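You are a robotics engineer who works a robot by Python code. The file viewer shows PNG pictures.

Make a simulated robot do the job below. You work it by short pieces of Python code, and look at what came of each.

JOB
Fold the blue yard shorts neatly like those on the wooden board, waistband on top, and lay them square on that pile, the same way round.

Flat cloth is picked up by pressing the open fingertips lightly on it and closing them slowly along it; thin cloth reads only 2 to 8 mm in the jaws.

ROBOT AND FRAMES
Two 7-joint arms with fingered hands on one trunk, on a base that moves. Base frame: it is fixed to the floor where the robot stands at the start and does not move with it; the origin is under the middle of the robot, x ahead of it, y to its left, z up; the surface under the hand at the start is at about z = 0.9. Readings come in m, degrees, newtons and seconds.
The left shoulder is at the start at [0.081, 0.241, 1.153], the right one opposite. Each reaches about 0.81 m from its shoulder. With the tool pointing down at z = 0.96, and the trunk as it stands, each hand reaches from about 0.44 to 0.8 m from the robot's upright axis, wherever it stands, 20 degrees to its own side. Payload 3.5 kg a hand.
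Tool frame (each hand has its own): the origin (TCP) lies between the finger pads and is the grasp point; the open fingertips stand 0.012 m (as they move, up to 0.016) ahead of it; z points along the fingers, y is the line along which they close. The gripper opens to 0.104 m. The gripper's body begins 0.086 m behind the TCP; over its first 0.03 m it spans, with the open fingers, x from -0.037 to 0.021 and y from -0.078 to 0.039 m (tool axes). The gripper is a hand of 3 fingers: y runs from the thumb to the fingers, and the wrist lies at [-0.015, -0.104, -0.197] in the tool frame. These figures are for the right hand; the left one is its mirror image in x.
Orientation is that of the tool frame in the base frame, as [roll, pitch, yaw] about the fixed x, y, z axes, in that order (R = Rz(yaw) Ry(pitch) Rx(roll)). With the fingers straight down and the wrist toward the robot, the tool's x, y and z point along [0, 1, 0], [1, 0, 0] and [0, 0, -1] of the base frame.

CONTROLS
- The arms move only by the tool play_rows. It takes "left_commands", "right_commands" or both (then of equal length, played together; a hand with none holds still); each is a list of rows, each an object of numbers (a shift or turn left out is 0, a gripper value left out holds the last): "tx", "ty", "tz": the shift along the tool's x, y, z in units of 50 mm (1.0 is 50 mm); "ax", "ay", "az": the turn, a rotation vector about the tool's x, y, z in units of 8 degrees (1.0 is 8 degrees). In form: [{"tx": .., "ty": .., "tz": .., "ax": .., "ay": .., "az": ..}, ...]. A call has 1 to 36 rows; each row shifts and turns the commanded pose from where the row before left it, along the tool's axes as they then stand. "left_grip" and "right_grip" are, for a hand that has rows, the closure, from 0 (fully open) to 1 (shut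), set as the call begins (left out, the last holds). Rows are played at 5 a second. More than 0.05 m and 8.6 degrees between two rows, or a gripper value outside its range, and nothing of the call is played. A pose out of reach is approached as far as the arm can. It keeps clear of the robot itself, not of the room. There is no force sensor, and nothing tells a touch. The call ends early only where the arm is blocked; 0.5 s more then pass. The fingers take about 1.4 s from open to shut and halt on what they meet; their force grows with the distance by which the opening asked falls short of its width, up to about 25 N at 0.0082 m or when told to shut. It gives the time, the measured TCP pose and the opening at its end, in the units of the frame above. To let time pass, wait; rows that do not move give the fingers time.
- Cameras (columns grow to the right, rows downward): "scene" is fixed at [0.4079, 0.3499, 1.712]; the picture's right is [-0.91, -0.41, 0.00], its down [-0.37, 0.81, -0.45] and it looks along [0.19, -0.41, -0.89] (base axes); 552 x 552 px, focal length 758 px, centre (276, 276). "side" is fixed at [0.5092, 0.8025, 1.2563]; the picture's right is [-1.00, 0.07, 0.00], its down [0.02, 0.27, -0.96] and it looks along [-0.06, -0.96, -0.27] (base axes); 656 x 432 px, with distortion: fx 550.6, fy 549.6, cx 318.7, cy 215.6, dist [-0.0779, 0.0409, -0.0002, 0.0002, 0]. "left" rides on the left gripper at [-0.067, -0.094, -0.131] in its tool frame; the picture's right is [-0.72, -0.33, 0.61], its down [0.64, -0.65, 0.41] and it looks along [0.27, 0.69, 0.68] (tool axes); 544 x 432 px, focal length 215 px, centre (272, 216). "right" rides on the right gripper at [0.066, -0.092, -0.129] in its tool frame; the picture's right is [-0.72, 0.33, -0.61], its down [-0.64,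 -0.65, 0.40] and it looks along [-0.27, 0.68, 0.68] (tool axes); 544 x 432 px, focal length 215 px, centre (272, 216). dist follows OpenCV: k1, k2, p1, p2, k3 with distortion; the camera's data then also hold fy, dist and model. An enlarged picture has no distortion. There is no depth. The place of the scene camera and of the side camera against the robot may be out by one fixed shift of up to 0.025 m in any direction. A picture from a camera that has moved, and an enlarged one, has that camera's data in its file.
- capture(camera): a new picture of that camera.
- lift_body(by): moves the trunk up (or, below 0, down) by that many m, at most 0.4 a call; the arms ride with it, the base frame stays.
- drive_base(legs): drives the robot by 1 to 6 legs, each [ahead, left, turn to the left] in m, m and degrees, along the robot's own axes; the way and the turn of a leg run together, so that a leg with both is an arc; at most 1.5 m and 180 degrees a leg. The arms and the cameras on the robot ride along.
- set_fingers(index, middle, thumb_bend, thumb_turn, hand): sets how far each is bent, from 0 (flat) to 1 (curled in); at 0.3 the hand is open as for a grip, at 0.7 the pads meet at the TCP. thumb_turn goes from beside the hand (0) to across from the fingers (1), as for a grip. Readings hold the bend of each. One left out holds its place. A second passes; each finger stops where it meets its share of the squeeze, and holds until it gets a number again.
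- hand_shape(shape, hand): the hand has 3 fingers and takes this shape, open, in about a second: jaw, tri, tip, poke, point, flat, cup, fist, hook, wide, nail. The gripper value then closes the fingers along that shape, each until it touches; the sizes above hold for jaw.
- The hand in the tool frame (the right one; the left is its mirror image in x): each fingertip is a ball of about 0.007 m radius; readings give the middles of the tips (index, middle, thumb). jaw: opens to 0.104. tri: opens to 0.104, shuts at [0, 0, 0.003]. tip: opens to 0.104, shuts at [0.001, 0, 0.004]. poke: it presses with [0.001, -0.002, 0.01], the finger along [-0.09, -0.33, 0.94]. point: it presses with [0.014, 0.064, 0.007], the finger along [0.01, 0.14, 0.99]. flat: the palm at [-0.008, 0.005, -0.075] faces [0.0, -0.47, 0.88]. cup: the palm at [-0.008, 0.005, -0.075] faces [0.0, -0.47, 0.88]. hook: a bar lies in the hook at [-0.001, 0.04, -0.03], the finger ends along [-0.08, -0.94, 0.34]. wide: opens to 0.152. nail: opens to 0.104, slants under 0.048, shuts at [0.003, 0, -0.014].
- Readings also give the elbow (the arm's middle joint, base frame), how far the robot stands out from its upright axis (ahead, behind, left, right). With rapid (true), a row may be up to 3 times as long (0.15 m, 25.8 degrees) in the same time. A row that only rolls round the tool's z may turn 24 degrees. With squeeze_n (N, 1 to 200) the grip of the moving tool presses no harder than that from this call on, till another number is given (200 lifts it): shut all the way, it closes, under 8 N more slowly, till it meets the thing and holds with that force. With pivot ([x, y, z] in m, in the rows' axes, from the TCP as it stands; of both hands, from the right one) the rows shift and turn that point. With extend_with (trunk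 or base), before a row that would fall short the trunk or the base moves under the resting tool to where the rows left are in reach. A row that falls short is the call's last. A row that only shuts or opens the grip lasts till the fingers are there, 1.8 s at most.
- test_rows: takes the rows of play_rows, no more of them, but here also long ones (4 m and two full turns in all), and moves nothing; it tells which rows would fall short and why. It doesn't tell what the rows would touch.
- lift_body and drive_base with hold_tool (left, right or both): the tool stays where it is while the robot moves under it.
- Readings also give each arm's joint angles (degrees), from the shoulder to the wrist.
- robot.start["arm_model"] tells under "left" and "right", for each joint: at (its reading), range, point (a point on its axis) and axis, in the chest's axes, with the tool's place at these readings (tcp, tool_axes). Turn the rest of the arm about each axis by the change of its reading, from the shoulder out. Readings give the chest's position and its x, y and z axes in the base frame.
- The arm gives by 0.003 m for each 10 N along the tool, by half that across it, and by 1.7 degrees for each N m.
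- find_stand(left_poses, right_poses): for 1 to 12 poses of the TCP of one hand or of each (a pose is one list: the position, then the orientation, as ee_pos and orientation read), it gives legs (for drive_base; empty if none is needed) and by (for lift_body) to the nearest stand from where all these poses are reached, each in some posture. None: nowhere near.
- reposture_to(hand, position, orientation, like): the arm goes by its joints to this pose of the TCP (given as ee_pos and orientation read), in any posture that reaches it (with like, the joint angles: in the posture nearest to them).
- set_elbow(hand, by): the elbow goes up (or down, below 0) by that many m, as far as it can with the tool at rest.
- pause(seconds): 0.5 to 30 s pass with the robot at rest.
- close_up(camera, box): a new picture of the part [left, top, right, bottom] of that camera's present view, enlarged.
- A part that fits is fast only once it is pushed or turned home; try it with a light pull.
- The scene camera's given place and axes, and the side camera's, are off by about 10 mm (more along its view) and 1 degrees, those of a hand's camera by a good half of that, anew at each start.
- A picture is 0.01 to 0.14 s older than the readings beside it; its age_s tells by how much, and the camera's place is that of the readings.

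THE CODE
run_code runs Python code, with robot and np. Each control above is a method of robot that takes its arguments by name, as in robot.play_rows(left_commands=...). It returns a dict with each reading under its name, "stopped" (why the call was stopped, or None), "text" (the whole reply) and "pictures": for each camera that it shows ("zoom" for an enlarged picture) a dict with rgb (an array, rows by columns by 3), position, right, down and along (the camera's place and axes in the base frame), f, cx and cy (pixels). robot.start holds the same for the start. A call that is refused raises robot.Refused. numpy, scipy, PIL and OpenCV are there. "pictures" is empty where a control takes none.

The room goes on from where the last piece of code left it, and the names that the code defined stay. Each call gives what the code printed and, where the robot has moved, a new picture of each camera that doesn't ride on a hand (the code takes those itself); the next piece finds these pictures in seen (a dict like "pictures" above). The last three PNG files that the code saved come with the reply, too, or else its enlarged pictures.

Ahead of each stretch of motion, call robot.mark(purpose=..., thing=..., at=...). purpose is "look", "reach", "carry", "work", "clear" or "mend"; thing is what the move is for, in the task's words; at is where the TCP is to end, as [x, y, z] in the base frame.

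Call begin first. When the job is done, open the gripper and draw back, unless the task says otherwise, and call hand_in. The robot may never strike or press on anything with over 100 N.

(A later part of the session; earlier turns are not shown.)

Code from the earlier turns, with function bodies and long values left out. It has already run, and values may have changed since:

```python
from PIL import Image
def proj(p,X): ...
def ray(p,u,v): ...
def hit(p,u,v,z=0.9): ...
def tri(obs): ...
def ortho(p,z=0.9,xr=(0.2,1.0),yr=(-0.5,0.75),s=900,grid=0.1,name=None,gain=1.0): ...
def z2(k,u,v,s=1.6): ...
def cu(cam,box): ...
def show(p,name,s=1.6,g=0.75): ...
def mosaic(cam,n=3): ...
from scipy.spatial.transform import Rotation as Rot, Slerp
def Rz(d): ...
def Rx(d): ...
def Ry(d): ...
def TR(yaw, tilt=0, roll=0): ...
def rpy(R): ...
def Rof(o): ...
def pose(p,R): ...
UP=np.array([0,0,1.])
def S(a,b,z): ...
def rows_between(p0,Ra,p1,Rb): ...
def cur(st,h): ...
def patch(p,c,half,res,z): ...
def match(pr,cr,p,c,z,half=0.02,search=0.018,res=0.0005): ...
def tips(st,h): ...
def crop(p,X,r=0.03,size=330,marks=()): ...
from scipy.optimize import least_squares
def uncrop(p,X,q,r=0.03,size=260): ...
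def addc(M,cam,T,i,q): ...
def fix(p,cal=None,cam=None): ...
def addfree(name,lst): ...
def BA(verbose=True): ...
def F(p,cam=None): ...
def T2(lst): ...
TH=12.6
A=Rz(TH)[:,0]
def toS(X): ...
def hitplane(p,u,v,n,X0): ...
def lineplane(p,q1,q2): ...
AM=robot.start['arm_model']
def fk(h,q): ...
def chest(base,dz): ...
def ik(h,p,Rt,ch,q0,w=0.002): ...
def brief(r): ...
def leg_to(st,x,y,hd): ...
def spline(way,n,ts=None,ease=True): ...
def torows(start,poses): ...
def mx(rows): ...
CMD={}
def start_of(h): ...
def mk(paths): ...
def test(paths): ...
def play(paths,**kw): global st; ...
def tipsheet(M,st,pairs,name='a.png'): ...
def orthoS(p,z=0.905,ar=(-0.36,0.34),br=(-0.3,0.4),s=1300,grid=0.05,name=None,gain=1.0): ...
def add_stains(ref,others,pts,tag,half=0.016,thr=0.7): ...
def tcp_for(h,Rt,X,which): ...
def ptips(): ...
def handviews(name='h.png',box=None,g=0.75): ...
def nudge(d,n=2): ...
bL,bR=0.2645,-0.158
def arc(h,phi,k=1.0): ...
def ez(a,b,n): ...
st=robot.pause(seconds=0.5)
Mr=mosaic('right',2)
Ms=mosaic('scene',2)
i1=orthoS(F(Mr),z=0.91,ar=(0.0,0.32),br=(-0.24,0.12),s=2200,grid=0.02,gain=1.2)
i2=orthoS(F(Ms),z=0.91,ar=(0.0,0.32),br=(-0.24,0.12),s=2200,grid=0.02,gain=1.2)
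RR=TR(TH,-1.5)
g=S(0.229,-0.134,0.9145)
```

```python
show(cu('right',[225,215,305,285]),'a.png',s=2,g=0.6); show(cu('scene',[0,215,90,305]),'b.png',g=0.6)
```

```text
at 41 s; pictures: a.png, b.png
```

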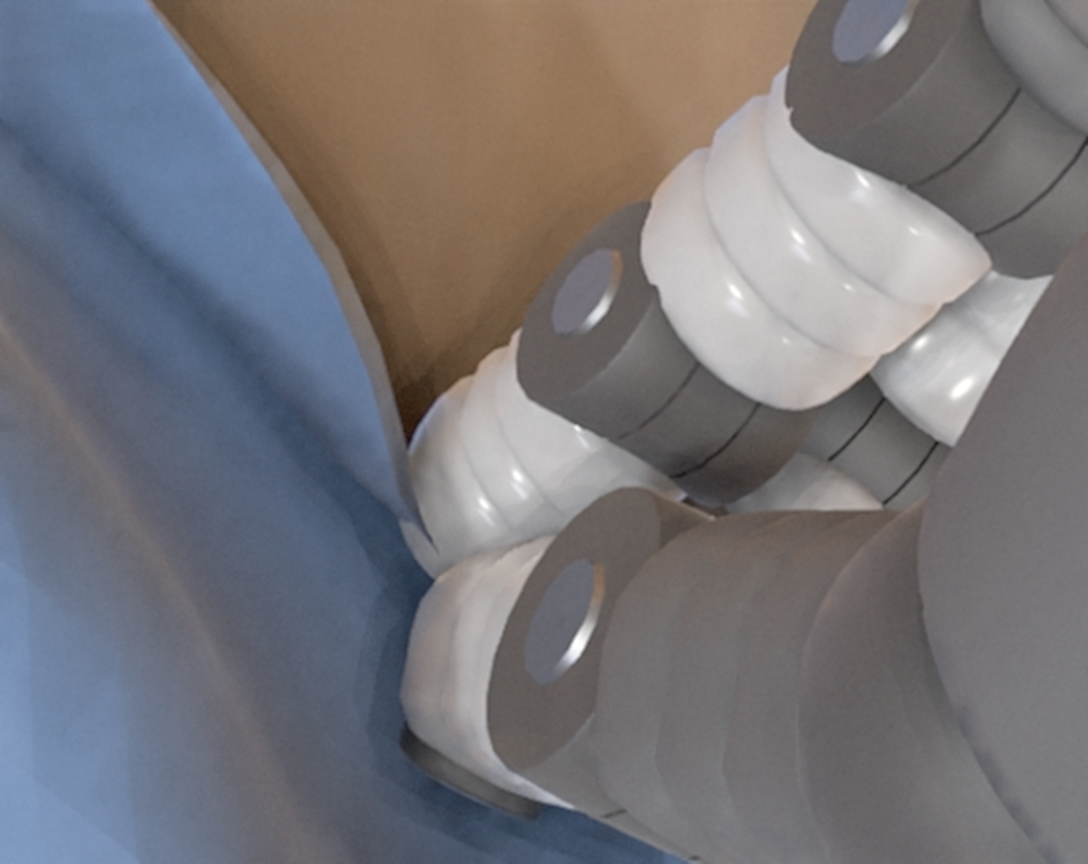

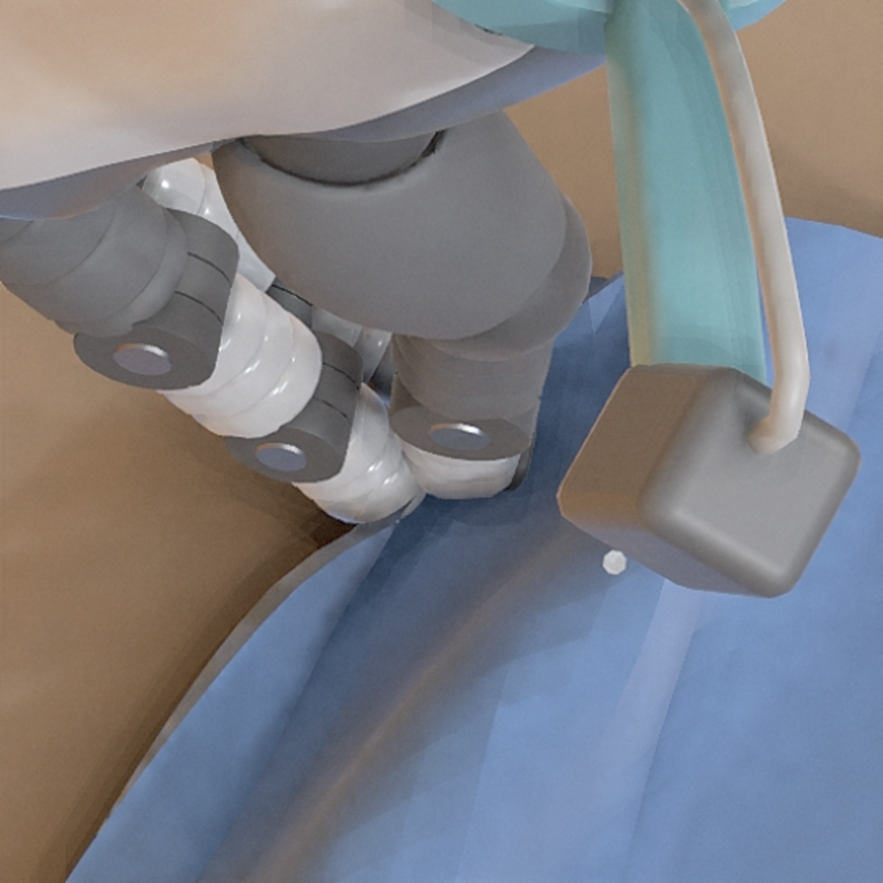

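```python
g=S(0.216,-0.136,0.95)
play({'right':spline([start_of('right'),(g,TR(TH,1))],4)}); ptips(); print(st['right_fingertips'])
show(cu('right',[200,190,330,300]),'a.png',s=2,g=0.6); show(cu('scene',[0,195,130,325]),'b.png',g=0.6)
```

```text
right off (a,b,z mm) [-0.2 -0.3  0.3] deg 0.45
t 42.7 stopped None base [0.0251, 0.0602, 17.7] chest [0.1415, 0.101, 1.0039]
  left S [0.1364 0.2644 0.9896] [168.0, 0.0, 102.6] w 0.0 bend [0.67, 0.71, 0.7, 1.0] q [100.8, 16.9, -35.6, 74.9, 34.0, -91.9, 24.3] elb [0.344, 0.493, 0.973]
  right S [ 0.2158 -0.1363  0.9503] [179.2, -0.4, 102.6] w 0.0 bend [0.71, 0.71, 0.7, 1.0] q [135.6, 17.8, -121.0, 41.8, -73.7, 59.7, -152.5] elb [0.513, -0.1049, 1.111]
left [[0.1422, 0.2583, 0.9862], [0.1399, 0.2775, 0.9862], [0.1262, 0.2645, 0.9832]]
right [[0.2166, -0.1291, 0.9467], [0.2176, -0.1471, 0.9472], [0.2075, -0.1355, 0.9473]]
[[0.0071, 0.0008, 0.0037], [-0.0109, 0.0018, 0.003], [0.0007, -0.0083, 0.0029]]
at 43 s; pictures: scene, side, a.png, b.png
```

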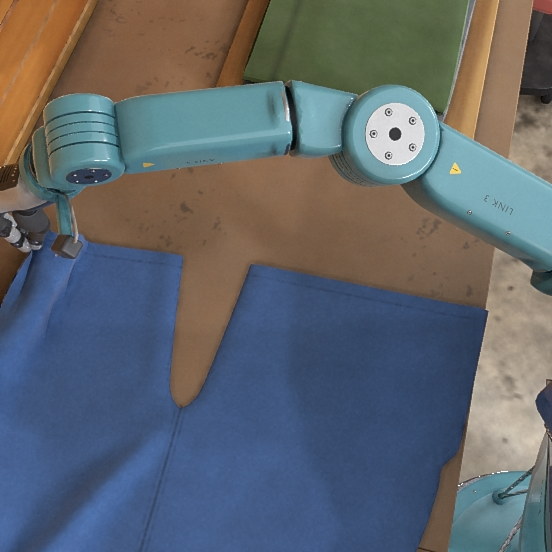

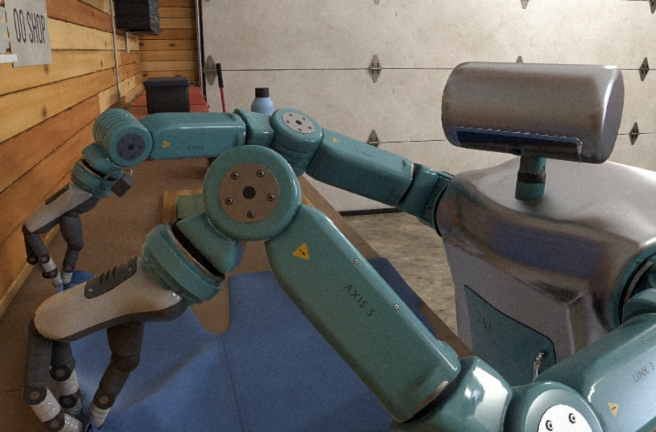

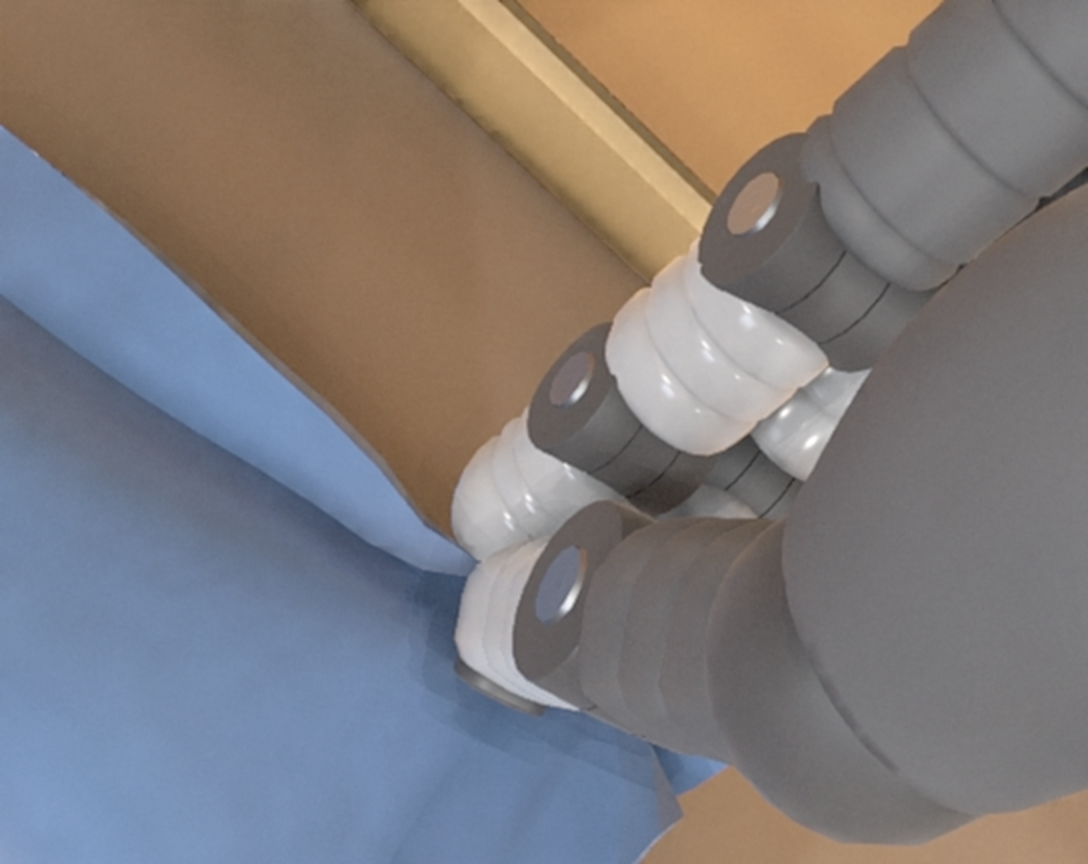

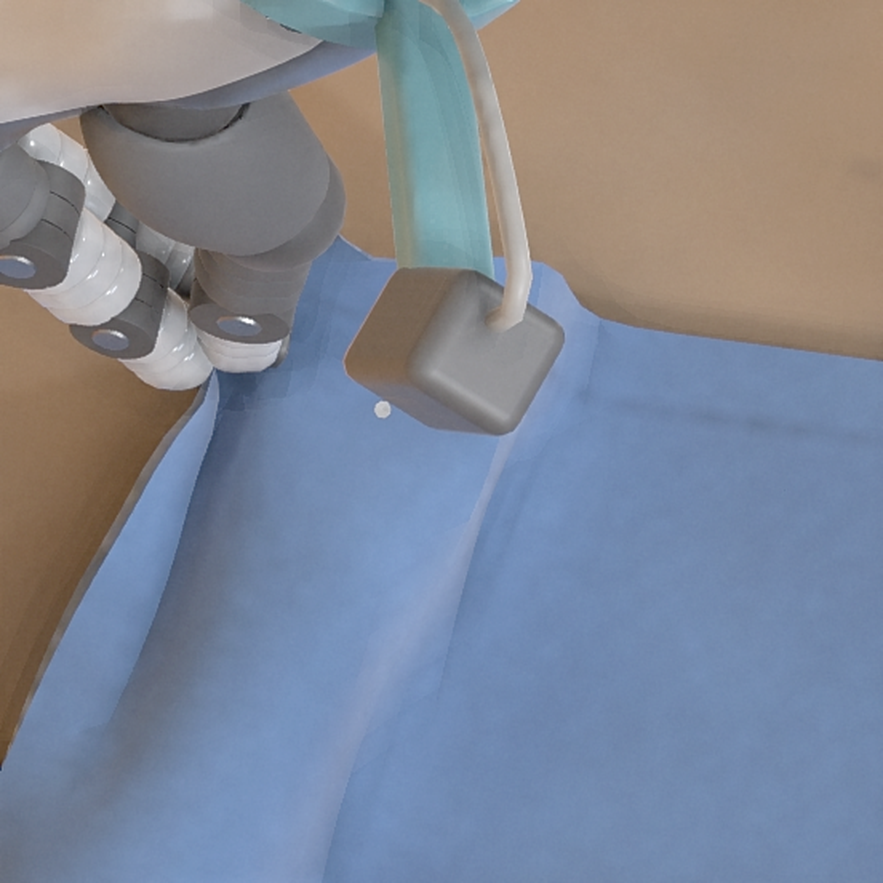

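```python
show(cu('side',[30,250,100,297]),'a.png',g=0.6); show(cu('right',[235,240,295,290]),'b.png',s=2,g=0.6); show(cu('scene',[15,225,65,275]),'c.png',g=0.6)
```

```text
at 43 s; pictures: a.png, b.png, c.png
```

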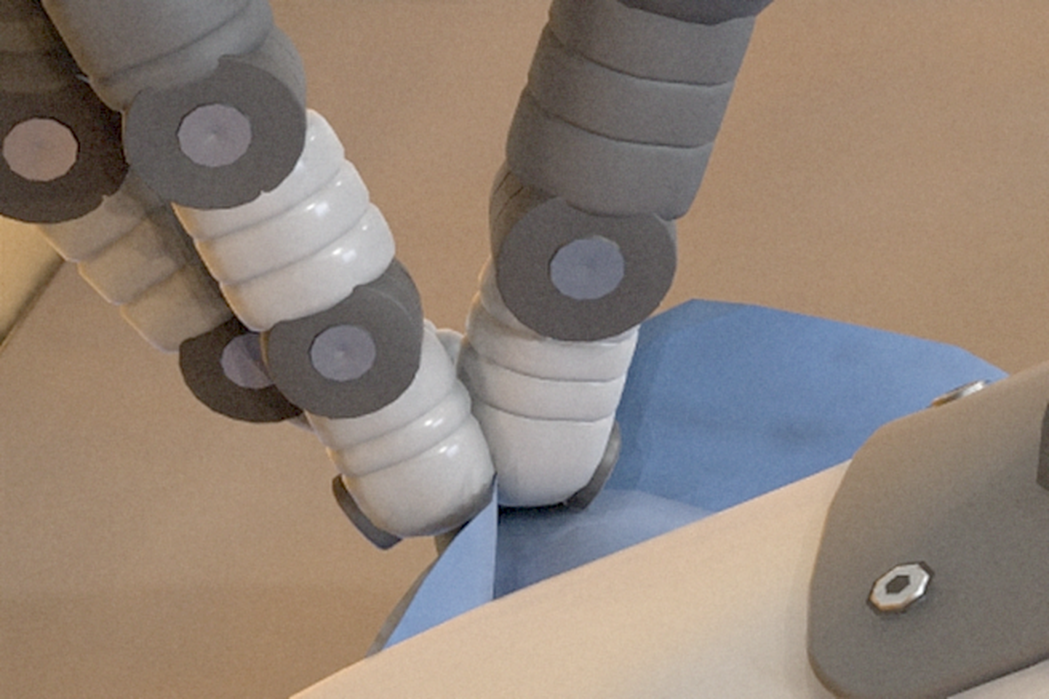

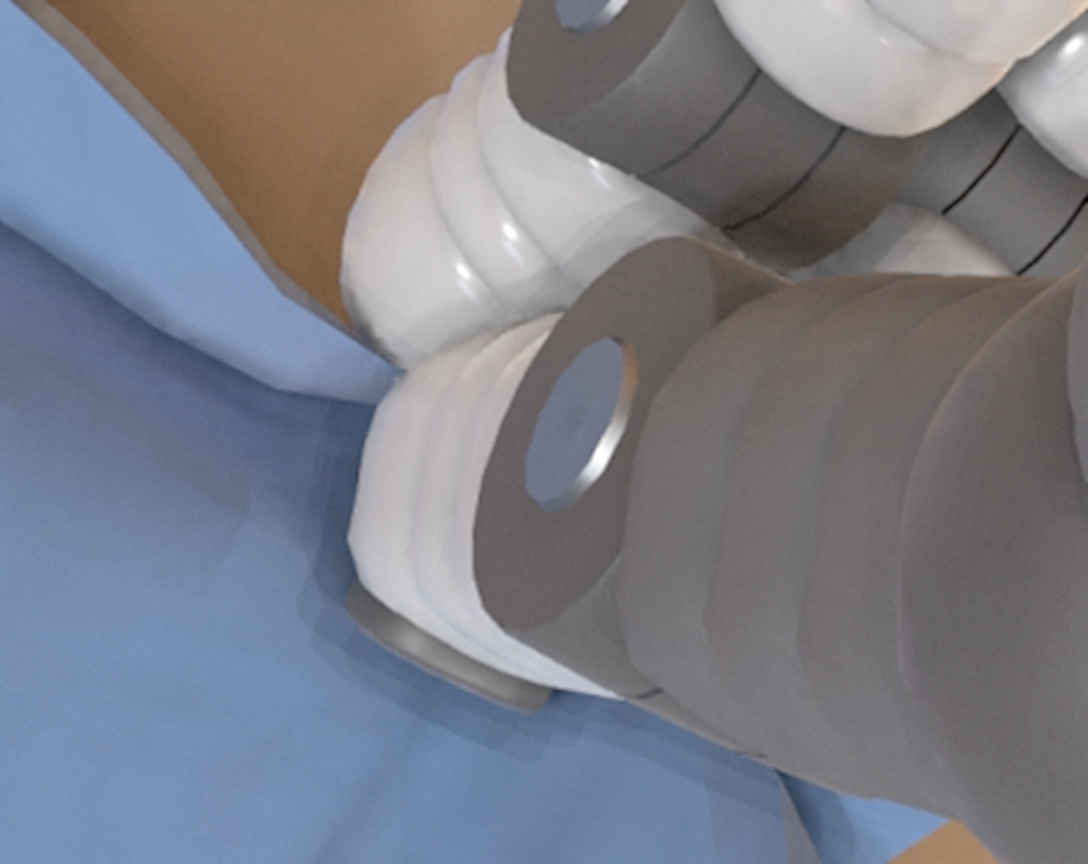

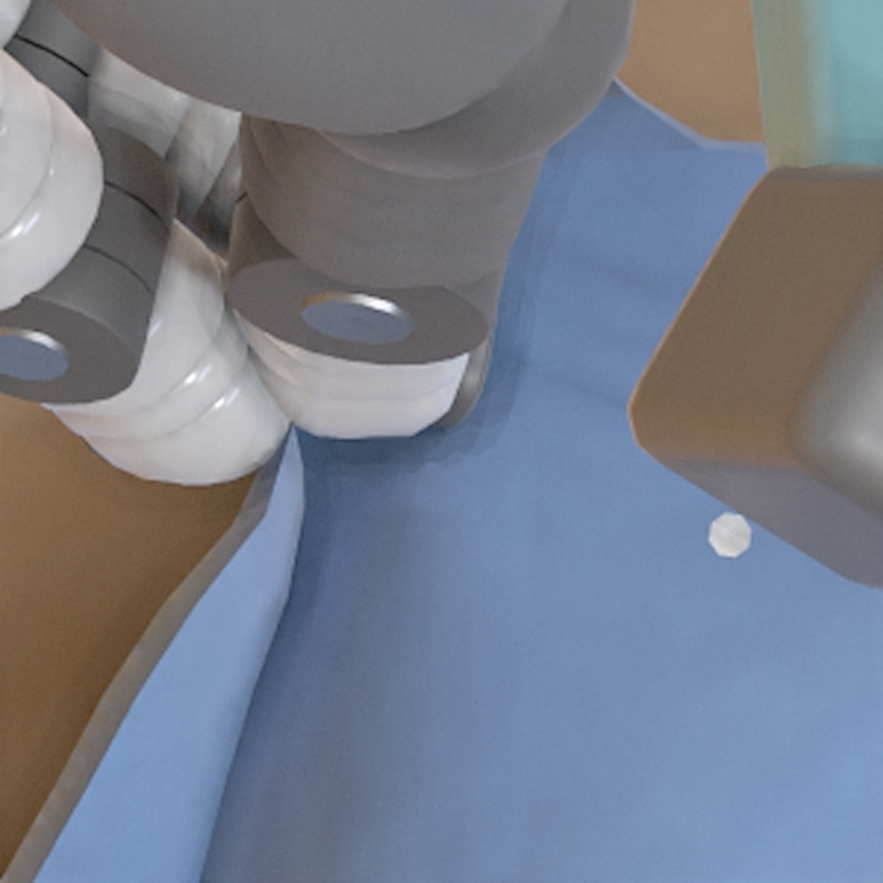

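```python
robot.mark(purpose='work',thing='fold the far leg of the blue shorts over the near one',at=[float(v) for v in S(0.19,-0.153,1.09)])
pR=spline([start_of('right'),(S(0.222,-0.145,1.01),TR(TH,8)),(S(0.19,-0.153,1.09),TR(TH,14))],8)
pL=[arc('left',f) for f in ez(30,45,8)]
play({'left':pL,'right':pR}); ptips(); print(st['right_fingertips'])
show(cu('right',[200,190,330,300]),'a.png',s=2,g=0.6); show(cu('side',[20,130,200,330]),'b.png',g=0.7)
```

```text
left off (a,b,z mm) [-0.4 -0.6 -0.6] deg 0.35
right off (a,b,z mm) [-0.4 -0.5 -0.3] deg 0.55
t 45.3 stopped None base [0.0251, 0.0602, 17.7] chest [0.1413, 0.1009, 1.0043]
  left S [0.1106 0.2639 1.0199] [164.9, 0.3, 102.5] w 0.0 bend [0.67, 0.71, 0.7, 1.0] q [101.0, 19.0, -33.7, 83.4, 34.5, -96.4, 26.8] elb [0.337, 0.503, 0.976]
  right S [ 0.1896 -0.1535  1.0897] [166.5, -0.2, 102.7] w 0.0 bend [0.71, 0.71, 0.7, 1.0] q [151.3, 25.0, -119.4, 55.1, -80.7, 60.0, -146.2] elb [0.476, -0.155, 1.174]
left [[0.1166, 0.2578, 1.0169], [0.1143, 0.277, 1.0166], [0.1008, 0.264, 1.013]]
right [[0.1905, -0.147, 1.0872], [0.1921, -0.1643, 1.0872], [0.1822, -0.1527, 1.0849]]
[[0.0064, 0.0003, 0.0027], [-0.0109, 0.0018, 0.003], [0.0007, -0.0083, 0.0029]]
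at 45 s; pictures: scene, side, a.png, b.png
```

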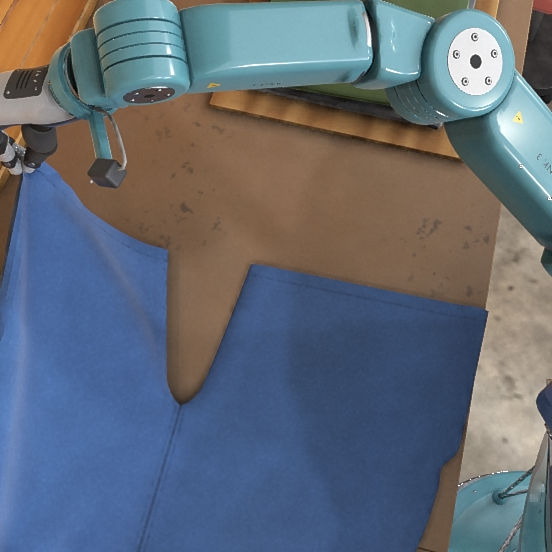

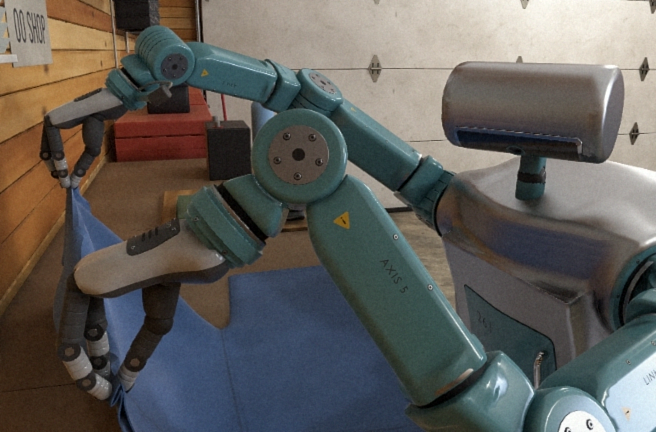

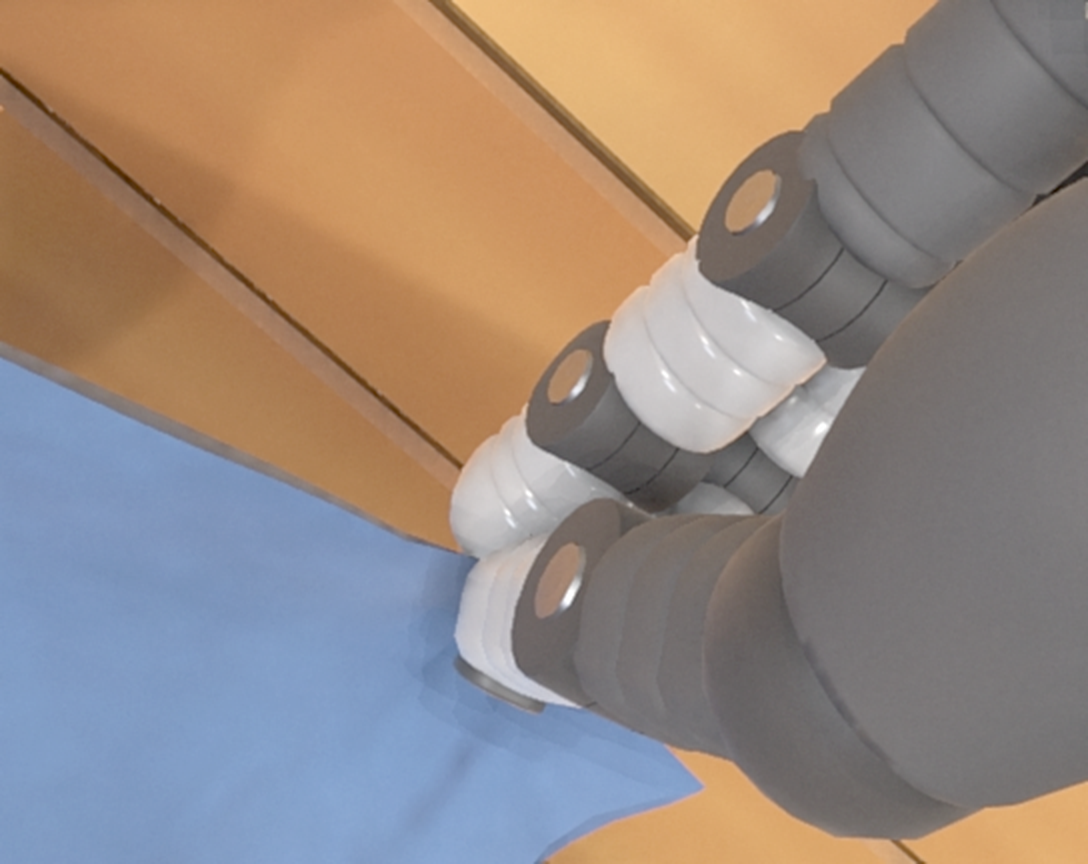

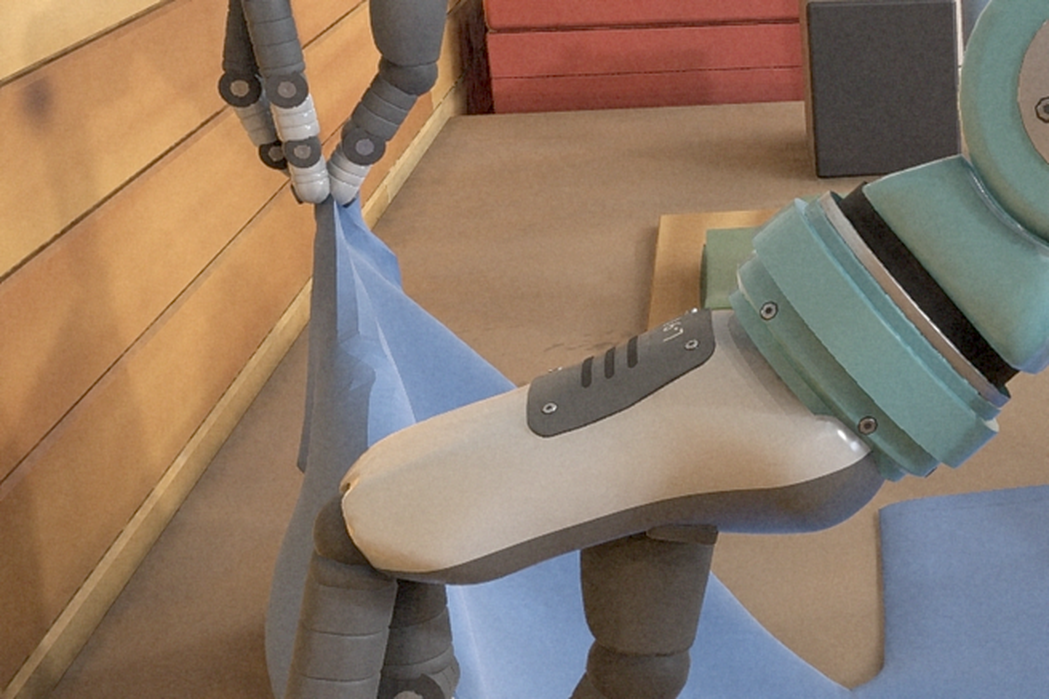

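```python
zc=cu('scene',[0,130,200,330]); show(zc,'a.png'); zcF=F(zc,'scene')
Mr=mosaic('right',2); Image.fromarray(Mr['rgb']).save('b.png')
Ml=mosaic('left',2); Image.fromarray((255*(Ml['rgb']/255.)**0.7).astype(np.uint8)).save('c.png')
sc=F(seen['scene'],'scene')
print(np.round(toS(hit(sc,168,249,0.905)),4),np.round(toS(hit(sc,181,405,0.903)),4),np.round(toS(hit(sc,251,264,0.903)),4))
```

```text
[ 0.0681 -0.1824  0.905 ] [9.00e-04 5.00e-04 9.03e-01] [-0.0338 -0.1855  0.903 ]
at 45 s; pictures: a.png, b.png, c.png
```

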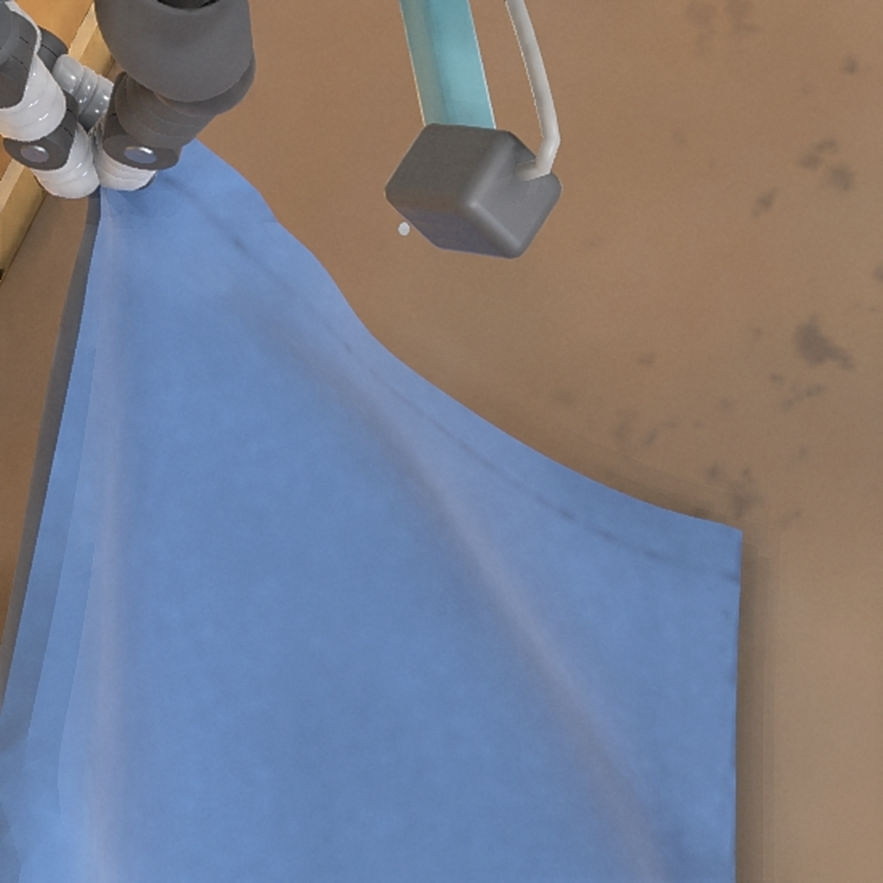

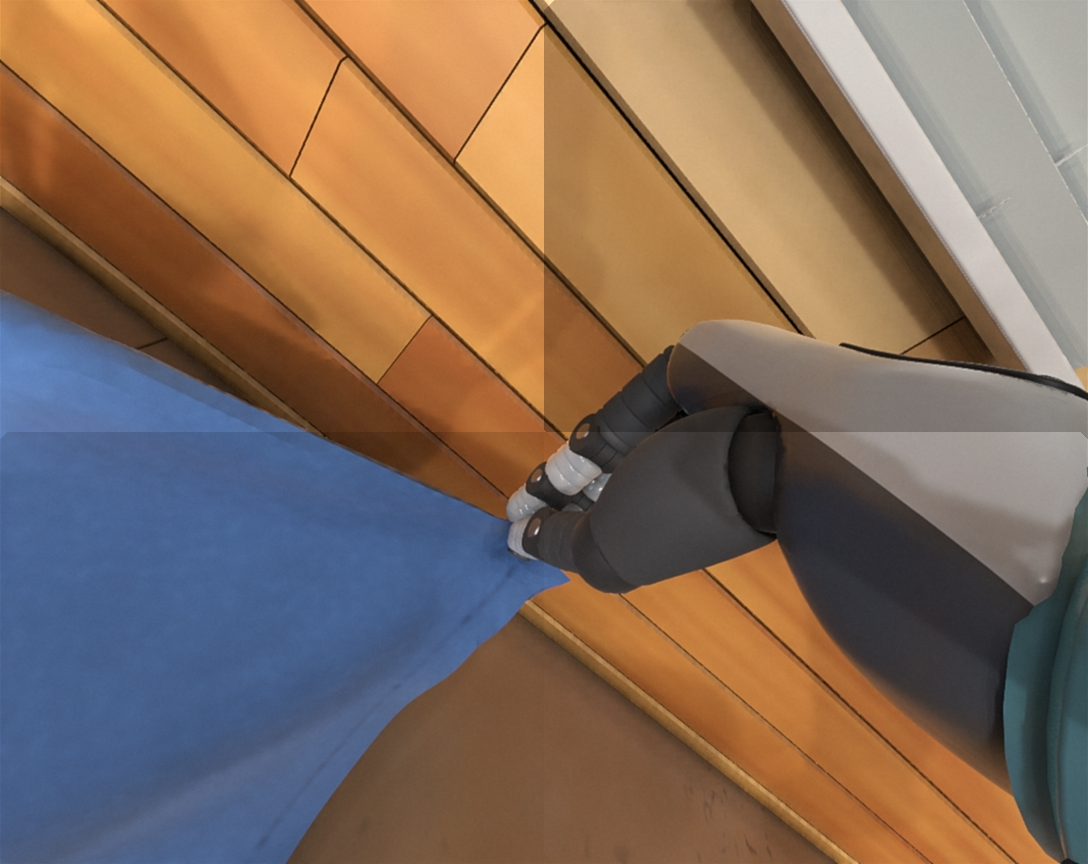

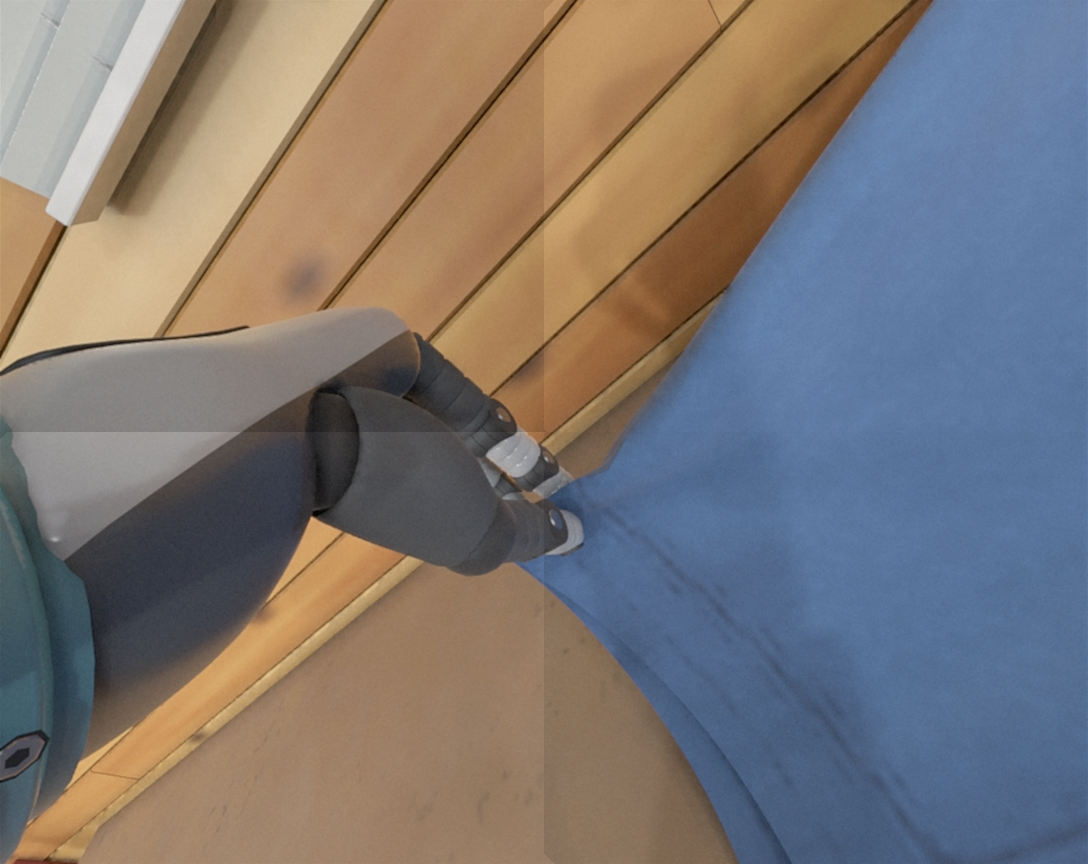

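```python
def chest(base,dz):
    x=max(0.0615-0.395*dz,0); pit=max(9.84-66.8*dz,0)
    Rb=Rz(base[2]); return np.array([base[0],base[1],0])+Rb@np.array([x,0,1.156+dz]), Rb@Ry(pit)
rR=0.266; bR=-0.155
b0=np.array(st['robot x, y, heading'])
for back,dz in [(0.18,0.0),(0.22,0.0),(0.22,0.05)]:
    bb=b0.copy(); bb[:2]-=back*A[:2]; ch=chest(bb,dz)
    for h in['left','right']:
        q=np.array(st[h+'_joint angles'])
        for phi in [115,140,160,178]:
            p,Rt=arc(h,phi); q,e,ea,el=ik(h,p,Rt,ch,q)
            print(back,dz,h,phi,np.round(q),round(e*1000,1),round(ea,1),np.round(toS(el),2))
```

```text
0.18 0.0 left 115 [ 71.  24. -39.  87.  20. -65.  33.] 0.0 0.0 [-0.47  0.4   1.04]
0.18 0.0 left 140 [ 57.  31. -38. 105.  12. -64.  40.] 0.0 0.0 [-0.52  0.43  0.99]
0.18 0.0 left 160 [ 47.  33. -37. 111.   3. -59.  45.] 0.0 0.0 [-0.55  0.44  0.96]
0.18 0.0 left 178 [ 39.  33. -37. 110.  -5. -52.  49.] 0.0 0.0 [-0.58  0.44  0.93]
0.18 0.0 right 115 [ 133.   49. -110.  107. -132.   62. -102.] 0.0 0.0 [-0.46 -0.4   1.26]
0.18 0.0 right 140 [ 123.   59. -108.  135. -153.   77.  -87.] 0.0 0.0 [-0.48 -0.44  1.21]
0.18 0.0 right 160 [ 140.   41. -146.  143. -163.   82.  -53.] 7.7 3.9 [-0.46 -0.37  1.29]
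0.18 0.0 right 178 [ 124.   28. -146.  140. -163.   98.  -40.] 17.8 9.9 [-0.4  -0.31  1.24]
0.22 0.0 left 115 [ 75.  19. -39.  73.  20. -59.  28.] 0.0 0.0 [-0.49  0.38  1.05]
0.22 0.0 left 140 [ 61.  26. -37.  94.  12. -59.  36.] 0.0 0.0 [-0.53  0.41  0.99]
0.22 0.0 left 160 [ 51.  28. -36. 100.   4. -55.  41.] 0.0 0.0 [-0.57  0.42  0.96]
0.22 0.0 left 178 [ 43.  28. -36.  99.  -3. -48.  44.] 0.0 0.0 [-0.59  0.41  0.94]
0.22 0.0 right 115 [ 131.   44. -111.   97. -131.   56. -105.] 0.0 0.0 [-0.49 -0.38  1.26]
0.22 0.0 right 140 [ 122.   56. -108.  126. -153.   71.  -89.] 0.0 0.0 [-0.51 -0.43  1.21]
0.22 0.0 right 160 [ 140.   40. -146.  136. -163.   75.  -54.] 5.5 3.7 [-0.5  -0.37  1.29]
0.22 0.0 right 178 [ 126.   30. -146.  132. -163.   88.  -44.] 16.0 10.1 [-0.45 -0.32  1.25]
0.22 0.05 left 115 [ 70.  17. -41.  65.  19. -49.  29.] 0.0 0.0 [-0.51  0.37  1.09]
0.22 0.05 left 140 [ 55.  24. -39.  85.   8. -50.  38.] 0.0 0.0 [-0.56  0.4   1.03]
0.22 0.05 left 160 [ 45.  25. -37.  91.  -1. -45.  42.] 0.0 0.0 [-0.59  0.4   1.  ]
0.22 0.05 left 178 [ 38.  23. -35.  88.  -9. -38.  46.] 0.0 0.0 [-0.61  0.39  0.98]
0.22 0.05 right 115 [ 120.   43. -112.   94. -138.   53. -100.] 0.0 0.0 [-0.49 -0.37  1.29]
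0.22 0.05 right 140 [ 111.   54. -110.  122. -162.   68.  -84.] 0.0 0.0 [-0.52 -0.42  1.24]
0.22 0.05 right 160 [ 128.   34. -146.  128. -163.   76.  -50.] 10.2 7.2 [-0.48 -0.34  1.32]
0.22 0.05 right 178 [ 114.   25. -146.  122. -163.   86.  -42.] 19.0 12.7 [-0.45 -0.29  1.26]
at 45 s; pictures: none, as the robot has not moved
```

```python
def sols(h,p,Rt,ch,sign=None,n=9):
    # sweep of upper-arm roll: feasible postures with their least margin to the joint limits
    rg=np.array(AM[h]['range'],float); out=[]
    cp,cR=ch; pl=cR.T@(p-cp); Rl=cR.T@Rt
    s=-1 if h=='right' else 1
    for q3 in np.linspace(-130,-10,n):
        for br in ([0,1] if sign is None else [sign]):
            q0=np.array([80,35,q3,95,[30,-140][br],[-60,60][br],[30,-120][br]],float)
            def f(x):
                q=x.copy(); q[2]=q3; X,Rm,_=fk(h,q)
                return np.concatenate([(X-pl)*100,Rot.from_matrix(Rm.T@Rl).as_rotvec()*20,[x[2]-q3]])
            r=least_squares(f,q0,max_nfev=40)
            if r.cost<1e-3:
                q=(r.x+180)%360-180
                out.append((round(min((q-rg[:,0]).min(),(rg[:,1]-q).min())),np.round(q).astype(int).tolist(),np.round(toS(cp+cR@fk(h,q)[2][3]),2).tolist()))
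    return sorted(out,reverse=True)
bb=b0.copy(); bb[:2]-=0.2*A[:2]; ch=chest(bb,0)
for tilt in [10,20,30,38]:
    for dy in [-15,0,15]:
        s=[x for x in sols('right',S(-0.266,-0.155,0.925),TR(TH+dy,tilt),ch,sign=1,n=7) if x[1][5]>0]
        print(tilt,dy,s[:1])
```

```text
10 -15 [(15, [124, 43, -130, 129, -137, 77, -63], [-0.45, -0.38, 1.23])]
10 0 [(14, [124, 52, -130, 130, -144, 65, -78], [-0.48, -0.41, 1.22])]
10 15 [(15, [124, 59, -130, 129, -144, 50, -96], [-0.51, -0.44, 1.21])]
20 -15 [(11, [119, 42, -130, 133, -151, 88, -56], [-0.44, -0.37, 1.21])]
20 0 [(3, [118, 53, -130, 135, -161, 73, -71], [-0.48, -0.42, 1.2])]
20 15 [(8, [33, 54, -30, 134, -156, 69, -134], [-0.57, -0.43, 0.99])]
30 -15 [(9, [24, 23, -30, 135, 155, 92, -133], [-0.59, -0.3, 0.88])]
30 0 [(-8, [13, 13, -10, 138, 172, 75, -160], [-0.64, -0.26, 0.86])]
30 15 [(-1, [13, 35, -10, 136, -165, 63, -154], [-0.63, -0.37, 0.9])]
38 -15 [(10, [33, 39, -50, 134, 151, 94, -111], [-0.56, -0.37, 0.93])]
38 0 [(3, [33, 53, -50, 138, 161, 76, -106], [-0.58, -0.43, 0.98])]
38 15 [(6, [105, 67, -130, 136, 158, 61, -69], [-0.53, -0.46, 1.15])]
at 45 s; pictures: none, as the robot has not moved
```

```python
MrF=F(Mr)
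hs=[(190,139),(250,183),(278,222),(320,262),(375,335),(470,412),(560,465),(660,507),(742,530)]
hr=np.array([(570,580),(527,600),(510,622),(475,648),(440,682),(405,706),(370,748),(330,805),(287,863)],float)
hrd=np.concatenate([np.linspace(hr[i],hr[i+1],40) for i in range(len(hr)-1)])
pts=[]
for q in hs:
    best=min(((sum(tri([(zcF,q[0]/1.6,q[1]/1.6),(MrF,*r)])[1]),i) for i,r in enumerate(hrd)))
    X=tri([(zcF,q[0]/1.6,q[1]/1.6),(MrF,*hrd[best[1]])])[0]; pts.append(X); print(q,np.round(toS(X),3),round(best[0]*1000,1),hrd[best[1]].round())
show(cu('side',[30,170,150,320]),'a.png',s=2,g=0.55)
```

```text
(190, 139) [ 0.187 -0.183  1.047] 0.0 [523. 606.]
(250, 183) [ 0.168 -0.173  1.05 ] 0.1 [497. 631.]
(278, 222) [ 0.165 -0.173  1.034] 0.1 [473. 650.]
(320, 262) [ 0.157 -0.172  1.02 ] 0.1 [446. 676.]
(375, 335) [ 0.15  -0.172  0.99 ] 0.1 [401. 710.]
(470, 412) [ 0.139 -0.183  0.938] 0.2 [356. 768.]
(560, 465) [ 0.118 -0.183  0.918] 0.1 [311. 830.]
(660, 507) [ 0.11  -0.204  0.855] 10.5 [287. 863.]
(742, 530) [-0.041  0.01   1.304] 16.0 [570. 580.]
at 45 s; pictures: a.png
```

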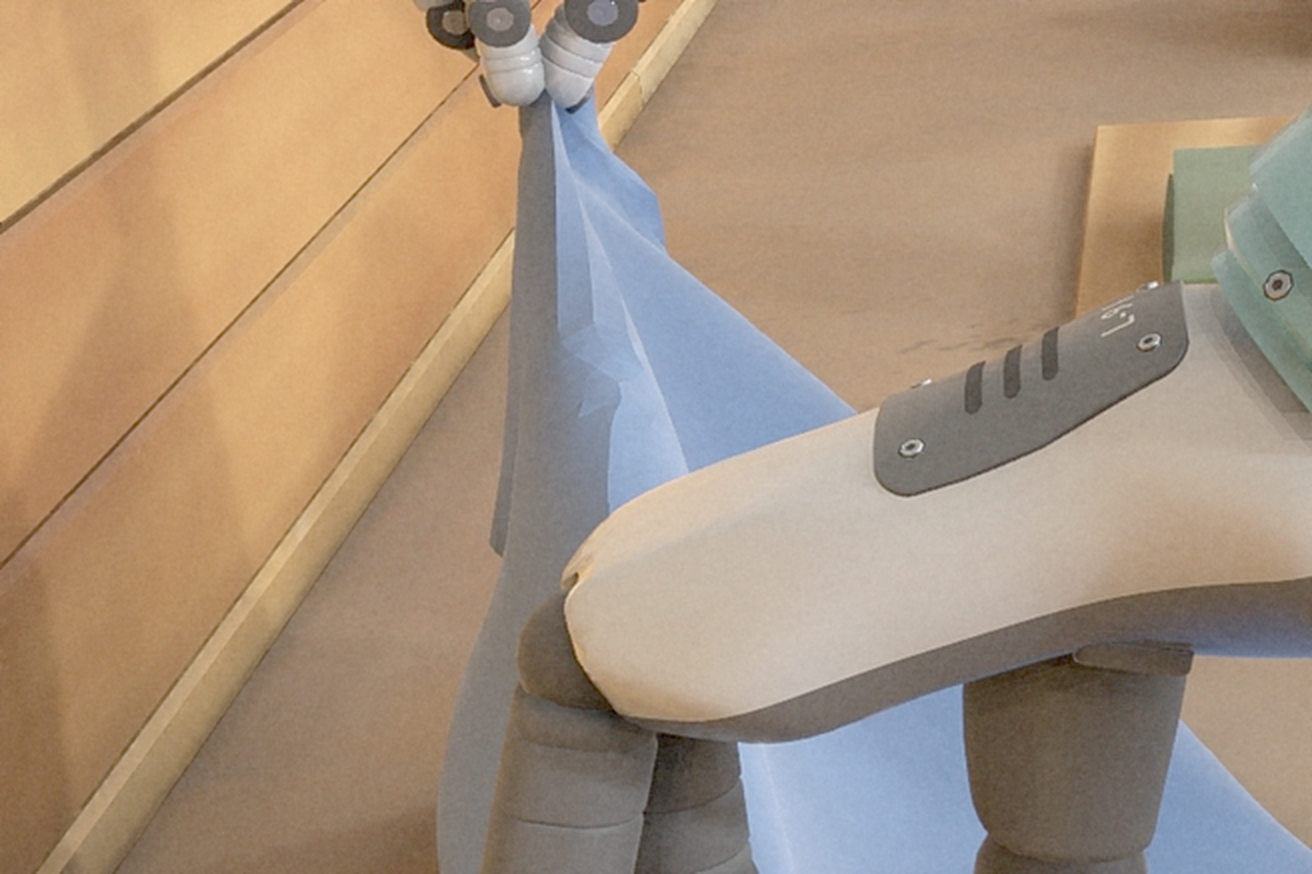

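```python
robot.mark(purpose='work',thing='fold the far leg of the blue shorts over the near one',at=[float(v) for v in S(-0.1,-0.155,1.15)])
pL=spline([start_of('left'),(S(0.095,bL,1.031),TR(TH,17))],5)
pR=spline([start_of('right'),(S(0.147,-0.155,1.124),TR(TH,15)),(S(0.10,-0.155,1.149),TR(TH,15))],5)
play({'left':pL,'right':pR})
st=robot.lift_body(by=0.15,hold_tool='both'); CMD.clear(); brief(st)
if not st['stopped']:
    d=Rz(-st['robot x, y, heading'][2])@(-0.2*A)
    st=robot.drive_base(legs=[[float(d[0]),float(d[1]),0.0]]); CMD.clear(); brief(st)
handviews()
```

```text
left off (a,b,z mm) [ 0.1 -0.2  0.4] deg 0.22
right off (a,b,z mm) [-0.7 -0.2  1. ] deg 0.41
t 46.9 stopped None base [0.0251, 0.0602, 17.7] chest [0.1411, 0.1008, 1.0046]
  left S [0.0951 0.2643 1.0314] [163.2, 0.0, 102.5] w 0.0 bend [0.67, 0.71, 0.7, 1.0] q [100.5, 20.3, -32.9, 88.5, 34.7, -98.7, 28.2] elb [0.333, 0.509, 0.974]
  right S [ 0.0993 -0.1552  1.15  ] [165.1, -0.4, 102.6] w 0.0 bend [0.71, 0.72, 0.7, 1.0] q [157.6, 36.2, -103.5, 75.3, -92.2, 76.1, -136.4] elb [0.451, -0.216, 1.185]
t 49.9 stopped None base [0.0251, 0.0602, 17.7] chest [0.084, 0.0826, 1.152]
  left S [0.0951 0.2639 1.0303] [163.3, 0.0, 102.4] w 0.0 bend [0.67, 0.71, 0.7, 1.0] q [75.3, 21.9, -39.1, 82.6, 28.5, -76.7, 28.9] elb [0.257, 0.491, 1.049]
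  right S [ 0.1001 -0.155   1.1482] [165.2, -0.3, 102.7] w 0.0 bend [0.71, 0.72, 0.7, 1.0] q [135.3, 38.7, -113.5, 83.8, -104.0, 58.5, -123.8] elb [0.429, -0.236, 1.285]
t 51.9 stopped None base [-0.164, 0.0192, 17.5] chest [-0.1069, 0.0407, 1.1521]
  left S [-0.1004  0.2648  1.0312] [163.2, 0.0, 102.4] w 0.0 bend [0.67, 0.71, 0.7, 1.0] q [75.4, 21.9, -39.1, 82.6, 28.5, -76.8, 28.9] elb [0.067, 0.449, 1.049]
  right S [-0.0956 -0.1544  1.1496] [165.2, -0.4, 102.7] w 0.0 bend [0.71, 0.72, 0.7, 1.0] q [135.4, 38.7, -113.5, 83.8, -103.9, 58.6, -123.8] elb [0.239, -0.278, 1.285]
at 52 s; pictures: scene, side, h.png
```

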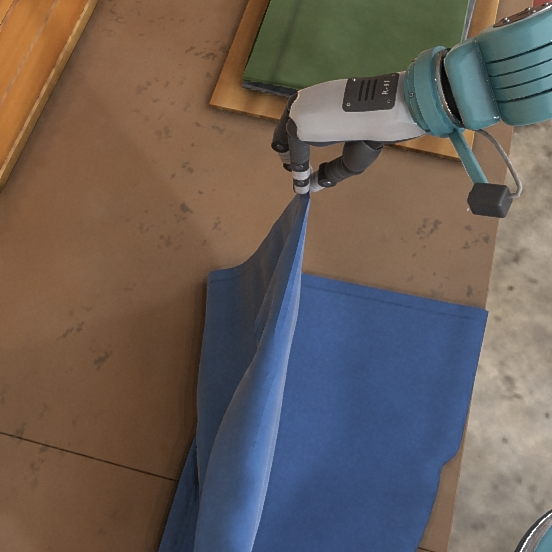

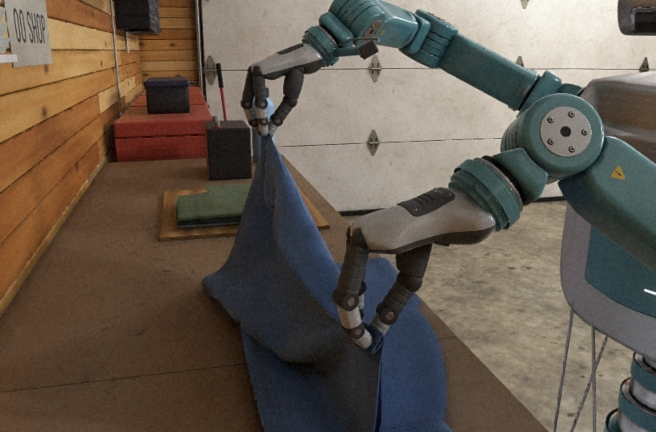

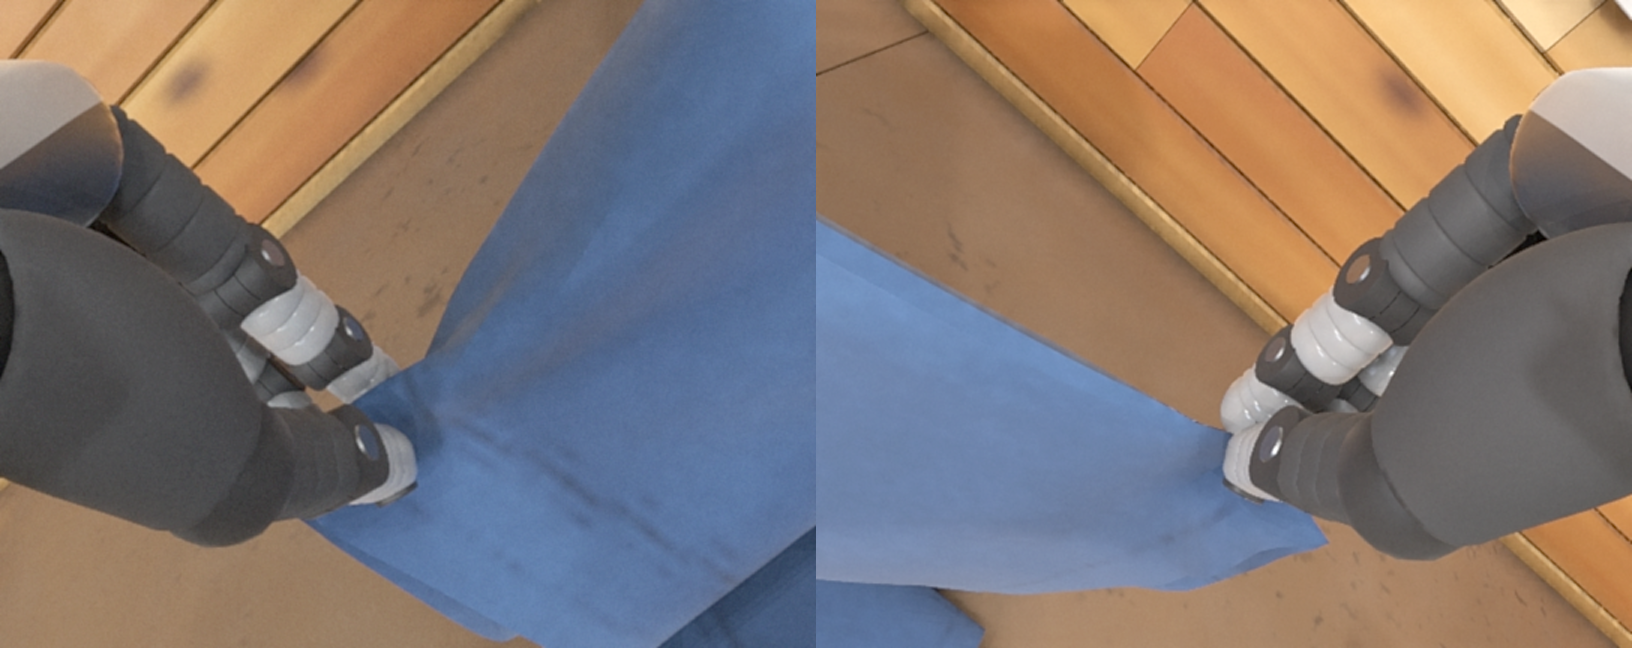

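```python
zc=cu('scene',[170,170,370,370]); show(zc,'a.png',g=0.65)
zs=cu('side',[170,120,470,420]); show(zs,'b.png',s=2,g=0.55)
Mr=mosaic('right',2); Image.fromarray(Mr['rgb']).save('c.png')
sc=F(seen['scene'],'scene'); sd=F(seen['side'],'side')
print(toS(tri([(sc,208,272),(sd,202,280)])[0]))
```

```text
[ 0.01083077 -0.15873881  0.91316868]
at 52 s; pictures: a.png, b.png, c.png
```

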